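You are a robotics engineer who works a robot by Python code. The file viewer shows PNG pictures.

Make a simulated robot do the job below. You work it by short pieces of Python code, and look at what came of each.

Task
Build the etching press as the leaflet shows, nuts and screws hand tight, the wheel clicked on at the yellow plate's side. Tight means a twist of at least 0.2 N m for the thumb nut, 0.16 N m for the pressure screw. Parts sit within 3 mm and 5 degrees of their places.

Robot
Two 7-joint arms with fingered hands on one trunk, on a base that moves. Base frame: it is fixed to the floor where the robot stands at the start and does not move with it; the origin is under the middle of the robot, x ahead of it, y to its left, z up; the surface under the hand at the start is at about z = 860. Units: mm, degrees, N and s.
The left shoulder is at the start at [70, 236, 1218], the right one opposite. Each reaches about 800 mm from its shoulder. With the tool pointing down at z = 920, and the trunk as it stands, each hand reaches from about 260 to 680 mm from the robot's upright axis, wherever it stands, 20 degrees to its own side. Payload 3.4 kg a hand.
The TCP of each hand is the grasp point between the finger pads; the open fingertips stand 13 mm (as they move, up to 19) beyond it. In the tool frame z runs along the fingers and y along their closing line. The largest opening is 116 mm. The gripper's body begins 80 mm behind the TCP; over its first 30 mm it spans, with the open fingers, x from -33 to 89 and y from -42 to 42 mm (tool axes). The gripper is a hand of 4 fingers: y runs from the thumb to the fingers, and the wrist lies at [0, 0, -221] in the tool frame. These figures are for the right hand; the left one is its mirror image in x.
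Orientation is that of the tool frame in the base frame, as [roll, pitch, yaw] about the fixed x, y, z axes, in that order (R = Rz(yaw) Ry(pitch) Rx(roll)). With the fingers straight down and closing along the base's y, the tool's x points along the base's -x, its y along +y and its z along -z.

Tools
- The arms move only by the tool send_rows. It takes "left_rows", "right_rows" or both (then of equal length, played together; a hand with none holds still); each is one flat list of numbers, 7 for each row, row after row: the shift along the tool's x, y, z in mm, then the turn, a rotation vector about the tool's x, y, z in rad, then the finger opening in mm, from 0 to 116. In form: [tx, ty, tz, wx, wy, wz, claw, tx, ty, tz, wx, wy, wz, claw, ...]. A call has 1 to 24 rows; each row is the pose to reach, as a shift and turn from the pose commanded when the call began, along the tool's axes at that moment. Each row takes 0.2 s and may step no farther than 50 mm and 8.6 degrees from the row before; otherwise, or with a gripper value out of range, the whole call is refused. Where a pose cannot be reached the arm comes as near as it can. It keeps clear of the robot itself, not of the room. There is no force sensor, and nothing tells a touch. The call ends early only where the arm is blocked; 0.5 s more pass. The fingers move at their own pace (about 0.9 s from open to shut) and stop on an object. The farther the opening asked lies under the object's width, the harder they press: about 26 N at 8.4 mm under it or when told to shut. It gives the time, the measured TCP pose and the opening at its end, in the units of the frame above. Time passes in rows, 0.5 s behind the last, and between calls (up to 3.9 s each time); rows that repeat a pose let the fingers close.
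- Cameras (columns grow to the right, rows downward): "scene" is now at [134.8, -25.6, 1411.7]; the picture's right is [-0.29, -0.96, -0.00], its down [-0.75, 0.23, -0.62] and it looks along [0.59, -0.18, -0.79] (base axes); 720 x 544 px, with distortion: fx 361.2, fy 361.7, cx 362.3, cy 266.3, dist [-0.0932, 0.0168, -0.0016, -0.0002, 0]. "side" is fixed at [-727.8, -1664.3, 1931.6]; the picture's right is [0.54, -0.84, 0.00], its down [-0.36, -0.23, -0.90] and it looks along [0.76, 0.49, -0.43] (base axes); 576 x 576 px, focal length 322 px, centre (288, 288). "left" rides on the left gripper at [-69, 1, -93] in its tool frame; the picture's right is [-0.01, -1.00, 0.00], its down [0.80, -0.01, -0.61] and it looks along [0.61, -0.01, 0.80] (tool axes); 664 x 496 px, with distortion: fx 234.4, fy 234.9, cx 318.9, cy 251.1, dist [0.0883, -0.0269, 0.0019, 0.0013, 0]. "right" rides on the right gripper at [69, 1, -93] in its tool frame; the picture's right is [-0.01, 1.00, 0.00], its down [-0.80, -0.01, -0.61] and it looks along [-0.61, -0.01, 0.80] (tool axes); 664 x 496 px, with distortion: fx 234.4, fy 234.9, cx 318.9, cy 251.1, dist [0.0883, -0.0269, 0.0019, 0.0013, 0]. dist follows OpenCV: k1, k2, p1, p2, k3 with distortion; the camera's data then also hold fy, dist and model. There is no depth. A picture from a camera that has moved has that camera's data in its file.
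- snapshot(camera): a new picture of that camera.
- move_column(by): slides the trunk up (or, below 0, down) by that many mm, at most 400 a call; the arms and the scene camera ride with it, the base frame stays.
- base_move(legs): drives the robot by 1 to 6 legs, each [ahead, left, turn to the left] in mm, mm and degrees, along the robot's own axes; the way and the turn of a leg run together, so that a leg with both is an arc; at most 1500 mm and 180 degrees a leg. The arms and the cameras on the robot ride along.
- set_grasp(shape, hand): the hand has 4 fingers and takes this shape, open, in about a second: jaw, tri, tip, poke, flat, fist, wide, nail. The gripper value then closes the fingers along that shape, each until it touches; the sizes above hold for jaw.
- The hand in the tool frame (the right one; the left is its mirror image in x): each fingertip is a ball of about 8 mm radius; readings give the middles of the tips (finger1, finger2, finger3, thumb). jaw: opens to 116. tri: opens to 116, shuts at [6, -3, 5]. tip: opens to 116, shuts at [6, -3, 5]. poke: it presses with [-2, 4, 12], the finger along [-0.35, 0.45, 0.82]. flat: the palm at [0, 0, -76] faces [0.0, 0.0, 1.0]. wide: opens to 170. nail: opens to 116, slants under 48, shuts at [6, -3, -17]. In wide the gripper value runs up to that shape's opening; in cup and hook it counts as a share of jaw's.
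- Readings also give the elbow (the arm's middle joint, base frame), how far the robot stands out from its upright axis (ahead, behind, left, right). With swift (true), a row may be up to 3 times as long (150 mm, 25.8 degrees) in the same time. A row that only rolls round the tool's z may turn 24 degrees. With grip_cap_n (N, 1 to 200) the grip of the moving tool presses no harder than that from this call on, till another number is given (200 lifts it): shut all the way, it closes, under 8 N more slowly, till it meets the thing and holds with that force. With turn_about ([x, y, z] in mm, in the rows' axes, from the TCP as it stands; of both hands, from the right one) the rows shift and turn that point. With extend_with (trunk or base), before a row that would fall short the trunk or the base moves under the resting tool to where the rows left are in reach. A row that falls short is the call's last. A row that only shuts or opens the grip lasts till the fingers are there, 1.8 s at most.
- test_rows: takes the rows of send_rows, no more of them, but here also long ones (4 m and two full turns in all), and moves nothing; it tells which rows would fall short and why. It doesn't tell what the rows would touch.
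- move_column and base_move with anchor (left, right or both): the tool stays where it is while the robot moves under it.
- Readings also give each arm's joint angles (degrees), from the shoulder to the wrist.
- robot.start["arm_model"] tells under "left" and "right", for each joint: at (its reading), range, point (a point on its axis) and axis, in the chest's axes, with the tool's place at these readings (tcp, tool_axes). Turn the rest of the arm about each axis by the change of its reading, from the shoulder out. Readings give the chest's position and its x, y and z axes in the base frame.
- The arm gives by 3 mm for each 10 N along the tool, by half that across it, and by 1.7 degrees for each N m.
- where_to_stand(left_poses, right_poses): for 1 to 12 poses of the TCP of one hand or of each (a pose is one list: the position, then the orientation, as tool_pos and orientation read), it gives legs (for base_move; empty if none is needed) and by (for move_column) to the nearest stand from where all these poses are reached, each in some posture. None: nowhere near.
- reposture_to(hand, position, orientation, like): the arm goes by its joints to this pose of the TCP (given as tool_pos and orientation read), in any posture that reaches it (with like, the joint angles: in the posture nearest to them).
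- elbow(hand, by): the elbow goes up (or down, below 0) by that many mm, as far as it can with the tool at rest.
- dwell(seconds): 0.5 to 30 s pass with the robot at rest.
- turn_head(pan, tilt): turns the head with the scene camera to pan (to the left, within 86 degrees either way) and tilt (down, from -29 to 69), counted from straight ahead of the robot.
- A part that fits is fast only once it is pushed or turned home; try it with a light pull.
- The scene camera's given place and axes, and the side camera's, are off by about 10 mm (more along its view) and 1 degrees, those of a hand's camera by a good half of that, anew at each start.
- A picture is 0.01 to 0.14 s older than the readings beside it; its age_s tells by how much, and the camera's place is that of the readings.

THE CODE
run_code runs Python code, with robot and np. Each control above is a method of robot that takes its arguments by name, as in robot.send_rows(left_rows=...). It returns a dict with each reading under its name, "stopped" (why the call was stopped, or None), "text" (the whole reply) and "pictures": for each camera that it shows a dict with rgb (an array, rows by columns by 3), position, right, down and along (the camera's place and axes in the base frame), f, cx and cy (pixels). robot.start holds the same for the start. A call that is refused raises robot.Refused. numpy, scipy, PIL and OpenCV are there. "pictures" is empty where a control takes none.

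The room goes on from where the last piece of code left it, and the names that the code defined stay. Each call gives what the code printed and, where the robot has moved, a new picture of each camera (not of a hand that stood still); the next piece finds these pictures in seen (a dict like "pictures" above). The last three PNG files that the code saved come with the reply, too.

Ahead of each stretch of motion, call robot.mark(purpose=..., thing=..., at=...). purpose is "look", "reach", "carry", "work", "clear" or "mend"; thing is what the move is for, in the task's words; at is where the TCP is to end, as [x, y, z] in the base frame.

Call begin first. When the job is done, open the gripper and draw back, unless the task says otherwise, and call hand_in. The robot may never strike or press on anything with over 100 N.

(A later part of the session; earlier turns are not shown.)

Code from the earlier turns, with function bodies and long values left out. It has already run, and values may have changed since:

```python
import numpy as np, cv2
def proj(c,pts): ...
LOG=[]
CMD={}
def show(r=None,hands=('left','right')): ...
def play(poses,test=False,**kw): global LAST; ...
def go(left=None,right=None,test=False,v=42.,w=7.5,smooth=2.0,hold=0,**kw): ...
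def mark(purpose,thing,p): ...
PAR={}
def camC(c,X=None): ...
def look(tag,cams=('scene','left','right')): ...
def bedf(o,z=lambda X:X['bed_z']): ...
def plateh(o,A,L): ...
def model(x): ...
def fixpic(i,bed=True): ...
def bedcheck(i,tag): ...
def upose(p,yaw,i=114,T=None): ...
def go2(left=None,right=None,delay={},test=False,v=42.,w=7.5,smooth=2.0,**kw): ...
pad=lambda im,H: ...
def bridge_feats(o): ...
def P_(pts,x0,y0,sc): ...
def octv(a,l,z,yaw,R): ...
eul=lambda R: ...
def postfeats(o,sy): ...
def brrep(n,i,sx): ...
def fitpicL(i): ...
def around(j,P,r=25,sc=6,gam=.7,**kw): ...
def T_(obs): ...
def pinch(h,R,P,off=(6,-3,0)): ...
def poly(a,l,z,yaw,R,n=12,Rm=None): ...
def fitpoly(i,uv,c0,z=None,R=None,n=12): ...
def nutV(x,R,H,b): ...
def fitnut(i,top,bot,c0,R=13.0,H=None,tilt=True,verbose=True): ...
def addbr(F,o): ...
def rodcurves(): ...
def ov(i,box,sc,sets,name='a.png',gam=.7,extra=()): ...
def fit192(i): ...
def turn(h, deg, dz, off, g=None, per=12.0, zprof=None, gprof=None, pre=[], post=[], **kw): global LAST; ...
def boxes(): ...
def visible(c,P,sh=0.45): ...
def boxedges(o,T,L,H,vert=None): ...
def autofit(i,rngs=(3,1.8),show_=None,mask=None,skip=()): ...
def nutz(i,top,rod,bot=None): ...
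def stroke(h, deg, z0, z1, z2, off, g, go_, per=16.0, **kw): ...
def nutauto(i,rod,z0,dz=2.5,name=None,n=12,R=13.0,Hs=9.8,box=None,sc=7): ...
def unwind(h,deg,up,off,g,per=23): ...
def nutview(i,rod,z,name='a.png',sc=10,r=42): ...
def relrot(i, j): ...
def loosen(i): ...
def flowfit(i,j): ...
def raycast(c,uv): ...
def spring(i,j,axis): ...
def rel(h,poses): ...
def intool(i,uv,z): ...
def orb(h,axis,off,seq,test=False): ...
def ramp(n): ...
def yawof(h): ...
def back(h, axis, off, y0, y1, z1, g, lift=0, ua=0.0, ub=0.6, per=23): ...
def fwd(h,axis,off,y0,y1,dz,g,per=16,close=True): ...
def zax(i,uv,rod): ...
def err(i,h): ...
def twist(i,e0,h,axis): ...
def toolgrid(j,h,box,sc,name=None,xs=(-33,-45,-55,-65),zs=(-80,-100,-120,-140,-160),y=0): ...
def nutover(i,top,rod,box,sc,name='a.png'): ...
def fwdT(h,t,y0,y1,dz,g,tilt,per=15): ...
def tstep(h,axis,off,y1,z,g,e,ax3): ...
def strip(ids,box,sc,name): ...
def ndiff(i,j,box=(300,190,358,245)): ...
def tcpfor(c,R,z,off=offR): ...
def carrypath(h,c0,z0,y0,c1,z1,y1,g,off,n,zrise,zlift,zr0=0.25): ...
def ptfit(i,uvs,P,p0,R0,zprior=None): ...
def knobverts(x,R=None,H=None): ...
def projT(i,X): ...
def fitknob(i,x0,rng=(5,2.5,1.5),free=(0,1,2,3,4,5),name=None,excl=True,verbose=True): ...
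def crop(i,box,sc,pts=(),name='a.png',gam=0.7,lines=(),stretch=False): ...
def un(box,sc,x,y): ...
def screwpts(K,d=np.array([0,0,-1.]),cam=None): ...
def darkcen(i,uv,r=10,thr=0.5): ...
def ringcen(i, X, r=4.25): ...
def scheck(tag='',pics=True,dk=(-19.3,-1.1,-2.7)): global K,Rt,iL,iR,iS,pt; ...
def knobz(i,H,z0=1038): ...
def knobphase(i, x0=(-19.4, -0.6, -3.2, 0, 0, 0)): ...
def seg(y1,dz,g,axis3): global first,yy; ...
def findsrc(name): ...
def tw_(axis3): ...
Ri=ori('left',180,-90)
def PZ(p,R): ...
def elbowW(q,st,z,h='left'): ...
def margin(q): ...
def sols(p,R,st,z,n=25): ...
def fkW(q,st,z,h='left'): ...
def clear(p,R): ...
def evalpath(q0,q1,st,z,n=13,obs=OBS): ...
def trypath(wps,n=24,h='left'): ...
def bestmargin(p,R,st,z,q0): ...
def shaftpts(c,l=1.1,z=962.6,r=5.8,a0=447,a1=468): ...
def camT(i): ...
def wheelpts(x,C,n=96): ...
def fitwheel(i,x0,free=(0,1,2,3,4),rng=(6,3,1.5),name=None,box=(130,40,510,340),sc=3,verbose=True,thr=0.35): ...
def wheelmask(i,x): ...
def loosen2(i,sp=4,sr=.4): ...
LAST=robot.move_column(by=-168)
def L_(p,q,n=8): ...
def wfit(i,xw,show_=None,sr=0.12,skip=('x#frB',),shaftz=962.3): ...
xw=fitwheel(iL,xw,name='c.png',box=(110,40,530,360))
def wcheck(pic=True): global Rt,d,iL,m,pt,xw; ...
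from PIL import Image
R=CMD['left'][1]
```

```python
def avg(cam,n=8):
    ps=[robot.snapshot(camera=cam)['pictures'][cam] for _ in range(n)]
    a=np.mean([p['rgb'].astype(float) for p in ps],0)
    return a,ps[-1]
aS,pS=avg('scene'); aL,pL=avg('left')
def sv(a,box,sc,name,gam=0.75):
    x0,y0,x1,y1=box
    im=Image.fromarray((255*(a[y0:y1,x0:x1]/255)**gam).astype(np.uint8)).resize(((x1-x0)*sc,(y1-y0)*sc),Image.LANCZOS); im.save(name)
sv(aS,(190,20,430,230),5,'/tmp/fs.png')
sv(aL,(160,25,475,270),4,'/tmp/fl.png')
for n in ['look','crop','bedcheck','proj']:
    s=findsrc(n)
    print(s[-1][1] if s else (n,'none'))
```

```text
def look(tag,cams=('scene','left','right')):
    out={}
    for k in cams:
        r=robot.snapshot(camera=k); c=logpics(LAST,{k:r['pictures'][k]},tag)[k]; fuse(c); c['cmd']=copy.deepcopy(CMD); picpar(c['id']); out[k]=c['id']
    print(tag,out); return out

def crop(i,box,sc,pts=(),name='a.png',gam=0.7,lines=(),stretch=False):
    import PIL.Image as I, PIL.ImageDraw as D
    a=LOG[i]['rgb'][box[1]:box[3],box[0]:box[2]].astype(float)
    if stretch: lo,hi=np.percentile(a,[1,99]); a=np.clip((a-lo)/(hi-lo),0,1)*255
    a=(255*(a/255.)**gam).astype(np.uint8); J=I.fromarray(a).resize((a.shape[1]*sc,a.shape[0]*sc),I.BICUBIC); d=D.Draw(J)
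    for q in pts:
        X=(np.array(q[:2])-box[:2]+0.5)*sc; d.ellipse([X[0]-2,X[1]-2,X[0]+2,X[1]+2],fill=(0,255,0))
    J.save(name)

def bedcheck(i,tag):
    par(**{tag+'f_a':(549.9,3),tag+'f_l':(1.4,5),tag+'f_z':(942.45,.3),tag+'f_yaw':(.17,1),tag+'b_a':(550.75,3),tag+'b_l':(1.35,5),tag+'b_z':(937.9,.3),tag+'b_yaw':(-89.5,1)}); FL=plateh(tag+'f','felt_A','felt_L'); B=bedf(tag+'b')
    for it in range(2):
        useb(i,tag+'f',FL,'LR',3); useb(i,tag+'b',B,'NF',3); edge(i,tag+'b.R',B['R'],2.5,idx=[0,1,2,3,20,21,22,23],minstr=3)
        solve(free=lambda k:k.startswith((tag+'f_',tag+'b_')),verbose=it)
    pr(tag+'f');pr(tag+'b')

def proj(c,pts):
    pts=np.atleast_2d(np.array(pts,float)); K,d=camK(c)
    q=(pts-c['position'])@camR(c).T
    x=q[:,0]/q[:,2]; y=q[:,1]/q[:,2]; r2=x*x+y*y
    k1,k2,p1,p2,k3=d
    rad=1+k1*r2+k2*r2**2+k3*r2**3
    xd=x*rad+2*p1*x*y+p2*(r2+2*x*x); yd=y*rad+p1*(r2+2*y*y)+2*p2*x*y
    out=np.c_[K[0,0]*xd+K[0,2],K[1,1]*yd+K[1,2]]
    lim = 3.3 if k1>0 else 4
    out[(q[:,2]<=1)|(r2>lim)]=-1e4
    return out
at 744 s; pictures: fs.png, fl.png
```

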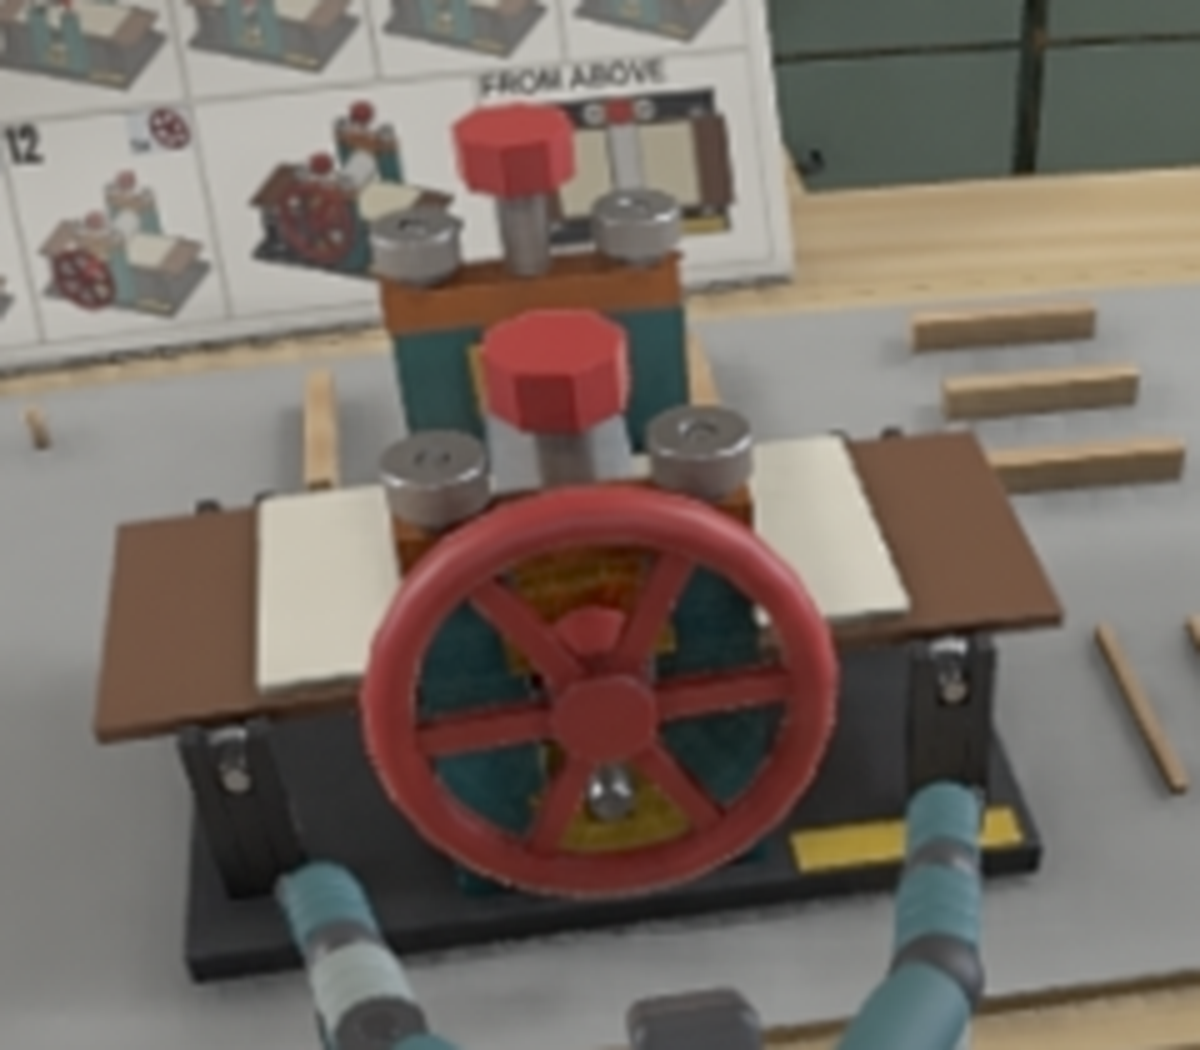

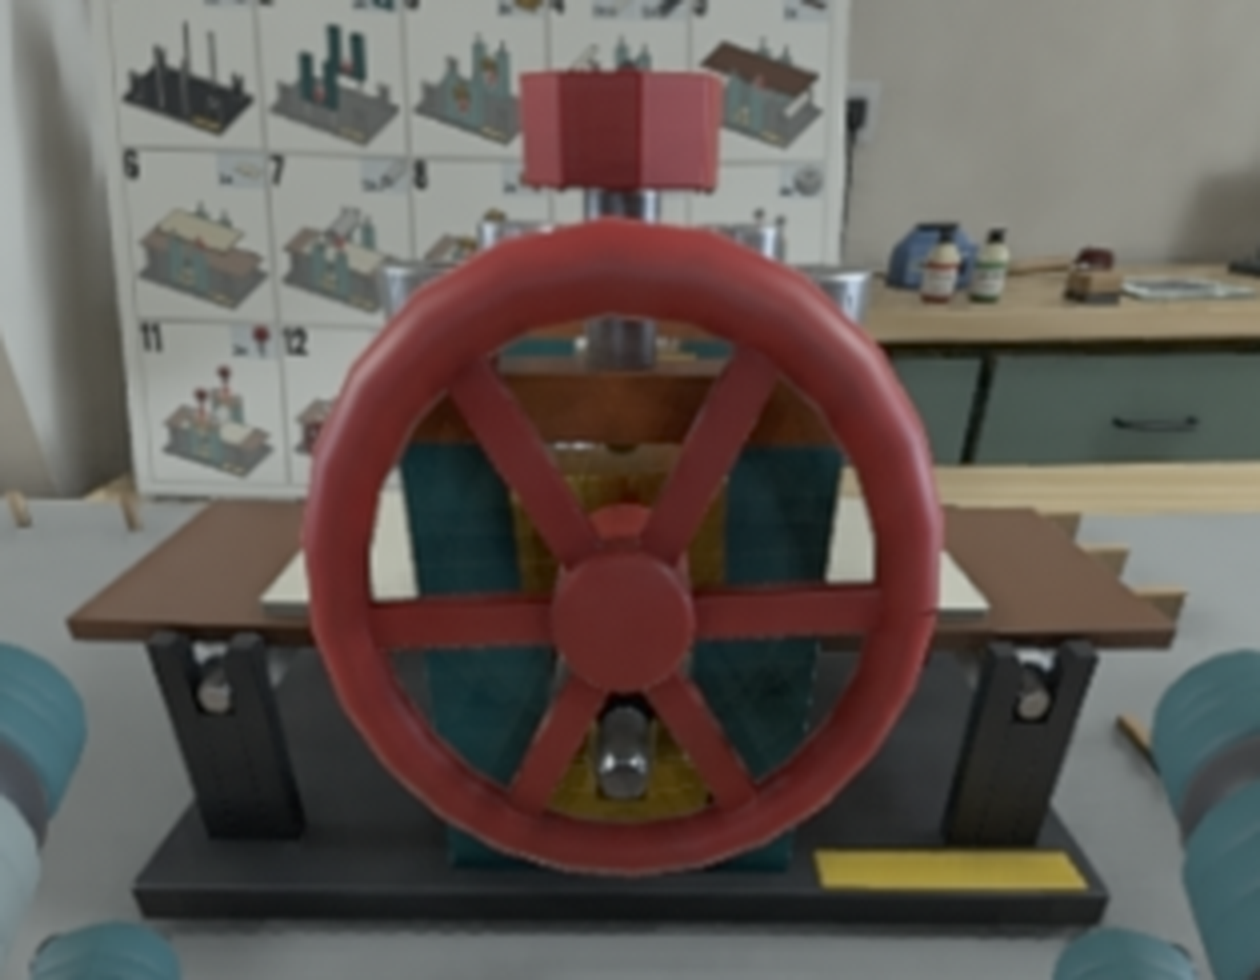

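```python
ids=look('final',('scene','left'))
import types
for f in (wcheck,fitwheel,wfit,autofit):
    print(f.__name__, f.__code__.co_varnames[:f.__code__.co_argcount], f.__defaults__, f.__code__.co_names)
for n in ['autofit','plateh','bedf','useb']:
    s=findsrc(n)
    print(s[-1][1] if s else (n,'none'))
```

```text
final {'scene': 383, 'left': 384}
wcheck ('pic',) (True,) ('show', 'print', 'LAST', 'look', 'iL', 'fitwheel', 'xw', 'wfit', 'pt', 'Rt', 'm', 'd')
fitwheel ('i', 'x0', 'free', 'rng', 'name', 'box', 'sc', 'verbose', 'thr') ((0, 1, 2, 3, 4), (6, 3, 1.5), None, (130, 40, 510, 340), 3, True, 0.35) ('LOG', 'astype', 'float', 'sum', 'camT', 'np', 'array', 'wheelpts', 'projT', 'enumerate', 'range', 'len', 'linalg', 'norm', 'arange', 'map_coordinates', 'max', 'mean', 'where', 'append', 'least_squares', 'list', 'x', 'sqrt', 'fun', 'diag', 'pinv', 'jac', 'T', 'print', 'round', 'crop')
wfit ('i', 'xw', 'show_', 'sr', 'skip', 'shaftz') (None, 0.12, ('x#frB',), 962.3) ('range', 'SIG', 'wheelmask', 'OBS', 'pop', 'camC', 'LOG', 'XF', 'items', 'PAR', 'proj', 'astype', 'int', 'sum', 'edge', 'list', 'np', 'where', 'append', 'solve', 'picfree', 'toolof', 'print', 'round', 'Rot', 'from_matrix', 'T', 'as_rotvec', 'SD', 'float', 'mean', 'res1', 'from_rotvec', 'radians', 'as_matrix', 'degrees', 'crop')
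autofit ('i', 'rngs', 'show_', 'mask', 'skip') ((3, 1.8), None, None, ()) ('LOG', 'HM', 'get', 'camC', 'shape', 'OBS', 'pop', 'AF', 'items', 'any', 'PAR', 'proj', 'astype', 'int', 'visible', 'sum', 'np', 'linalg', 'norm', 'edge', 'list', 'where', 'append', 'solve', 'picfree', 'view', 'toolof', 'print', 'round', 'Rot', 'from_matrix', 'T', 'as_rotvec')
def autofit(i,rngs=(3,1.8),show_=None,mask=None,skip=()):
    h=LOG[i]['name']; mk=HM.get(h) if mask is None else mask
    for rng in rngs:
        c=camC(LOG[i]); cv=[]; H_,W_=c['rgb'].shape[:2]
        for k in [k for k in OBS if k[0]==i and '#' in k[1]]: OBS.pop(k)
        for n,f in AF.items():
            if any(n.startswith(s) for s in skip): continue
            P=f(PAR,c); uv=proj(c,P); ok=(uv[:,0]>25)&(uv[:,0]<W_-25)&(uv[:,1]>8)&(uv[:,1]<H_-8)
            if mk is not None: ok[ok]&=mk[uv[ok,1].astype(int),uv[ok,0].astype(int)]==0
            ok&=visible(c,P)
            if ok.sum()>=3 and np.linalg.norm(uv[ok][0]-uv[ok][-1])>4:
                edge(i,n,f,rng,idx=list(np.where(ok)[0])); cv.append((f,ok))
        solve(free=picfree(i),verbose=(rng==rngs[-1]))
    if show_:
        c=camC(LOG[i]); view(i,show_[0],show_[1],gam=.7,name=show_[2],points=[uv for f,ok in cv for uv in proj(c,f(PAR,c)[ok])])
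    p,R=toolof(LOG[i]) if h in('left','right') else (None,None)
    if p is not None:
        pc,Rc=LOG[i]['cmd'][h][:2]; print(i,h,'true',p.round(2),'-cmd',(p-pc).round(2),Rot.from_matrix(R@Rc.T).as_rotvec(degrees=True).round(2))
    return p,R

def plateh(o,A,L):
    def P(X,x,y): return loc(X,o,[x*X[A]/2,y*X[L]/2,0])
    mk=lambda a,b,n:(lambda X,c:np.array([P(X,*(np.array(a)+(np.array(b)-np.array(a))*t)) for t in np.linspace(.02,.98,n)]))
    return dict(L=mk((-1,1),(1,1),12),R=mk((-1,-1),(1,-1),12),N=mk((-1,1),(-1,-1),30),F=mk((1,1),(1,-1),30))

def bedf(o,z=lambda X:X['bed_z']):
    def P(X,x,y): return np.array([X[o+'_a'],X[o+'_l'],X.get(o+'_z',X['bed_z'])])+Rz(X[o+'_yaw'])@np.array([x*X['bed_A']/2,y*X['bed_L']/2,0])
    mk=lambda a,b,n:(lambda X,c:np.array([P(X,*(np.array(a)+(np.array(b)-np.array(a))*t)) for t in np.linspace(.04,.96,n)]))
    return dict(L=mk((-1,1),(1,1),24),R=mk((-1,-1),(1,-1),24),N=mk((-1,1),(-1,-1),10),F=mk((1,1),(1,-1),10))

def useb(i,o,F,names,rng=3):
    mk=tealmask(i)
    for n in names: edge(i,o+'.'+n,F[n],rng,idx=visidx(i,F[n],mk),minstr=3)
at 744 s; pictures: none, as the robot has not moved
```

```python
i=384
x0=np.array(xw,float).copy(); x0[2]+=77.5
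xw2=fitwheel(i,x0,name='/tmp/w.png',box=(180,40,450,270),sc=3)
try:
    wfit(i,xw2)
except Exception as e:
    print('err',repr(e))
c=camC(LOG[i])
print({k:round(PAR[k],2) for k in ('bed_A','bed_L','bed_z','felt_A','felt_L')})
X=dict(PAR); X.update(zf_a=549.9,zf_l=1.5,zf_z=942.45,zf_yaw=.17,zb_a=550.6,zb_l=1.4,zb_z=937.9,zb_yaw=-89.5)
FL=plateh('zf','felt_A','felt_L'); B=bedf('zb')
pts=[uv for F in (FL,B) for f in F.values() for uv in proj(c,f(X,c))]
crop(i,(165,130,470,215),5,pts,'/tmp/ov.png')
```

```text
wheel [-2.03  0.4  82.79  0.16 -1.47 51.8   5.75] sd [0.05 0.08 0.18 0.26 0.28] rms 0.37 n 96
rms px 0.487 n 6
true [359.84   0.87 961.02] -cmd [-0.16  0.37 -0.98] [ 0.17 -0.06 -0.38] sd [np.float64(1.02), np.float64(0.41), np.float64(0.36), np.float64(0.09), np.float64(0.24), np.float64(0.16)]
{'knobT': -0.03, 'knobB': -0.13, 'knobB2': -0.15, 'nutFR': 0.11, 'frL': 0.01, 'frR': -0.13, 'brB': -0.13, 'brT': 1.21, 'yN': 0.21, 'yF': -0.35, 'yL': -0.11}
rim centre [442.63   0.71 962.49] mouth [465.63   0.49 962.92] axis tilt l,z (deg) [-0.55  1.08]
{'bed_A': np.float64(271.5), 'bed_L': np.float64(106.49), 'bed_z': np.float64(873.67), 'felt_A': np.float64(97.52), 'felt_L': np.float64(180.77)}
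at 744 s; pictures: w.png, ov.png
```

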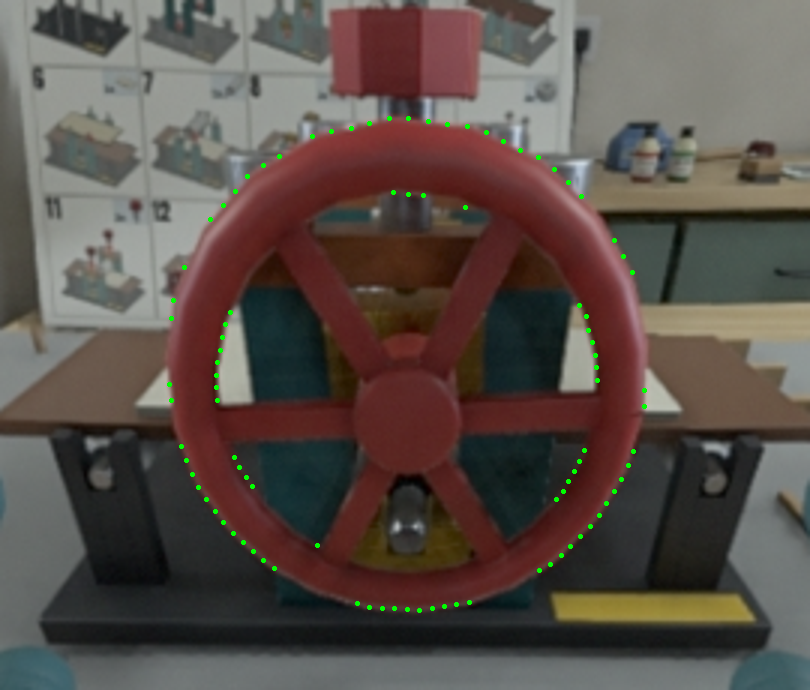

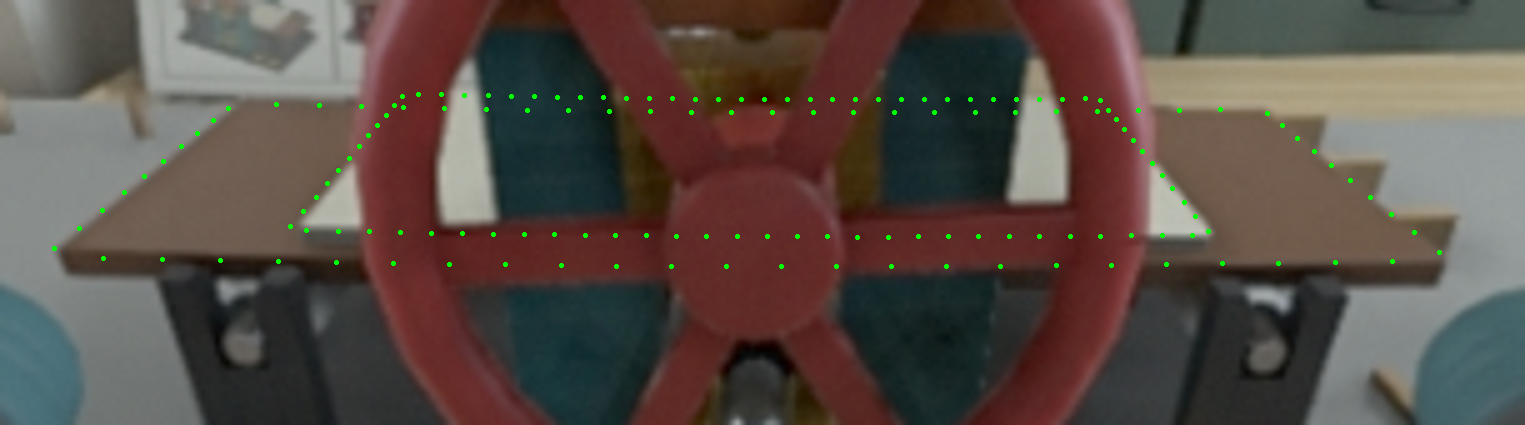

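Request:
hand_in()

```text
Handed in.
```

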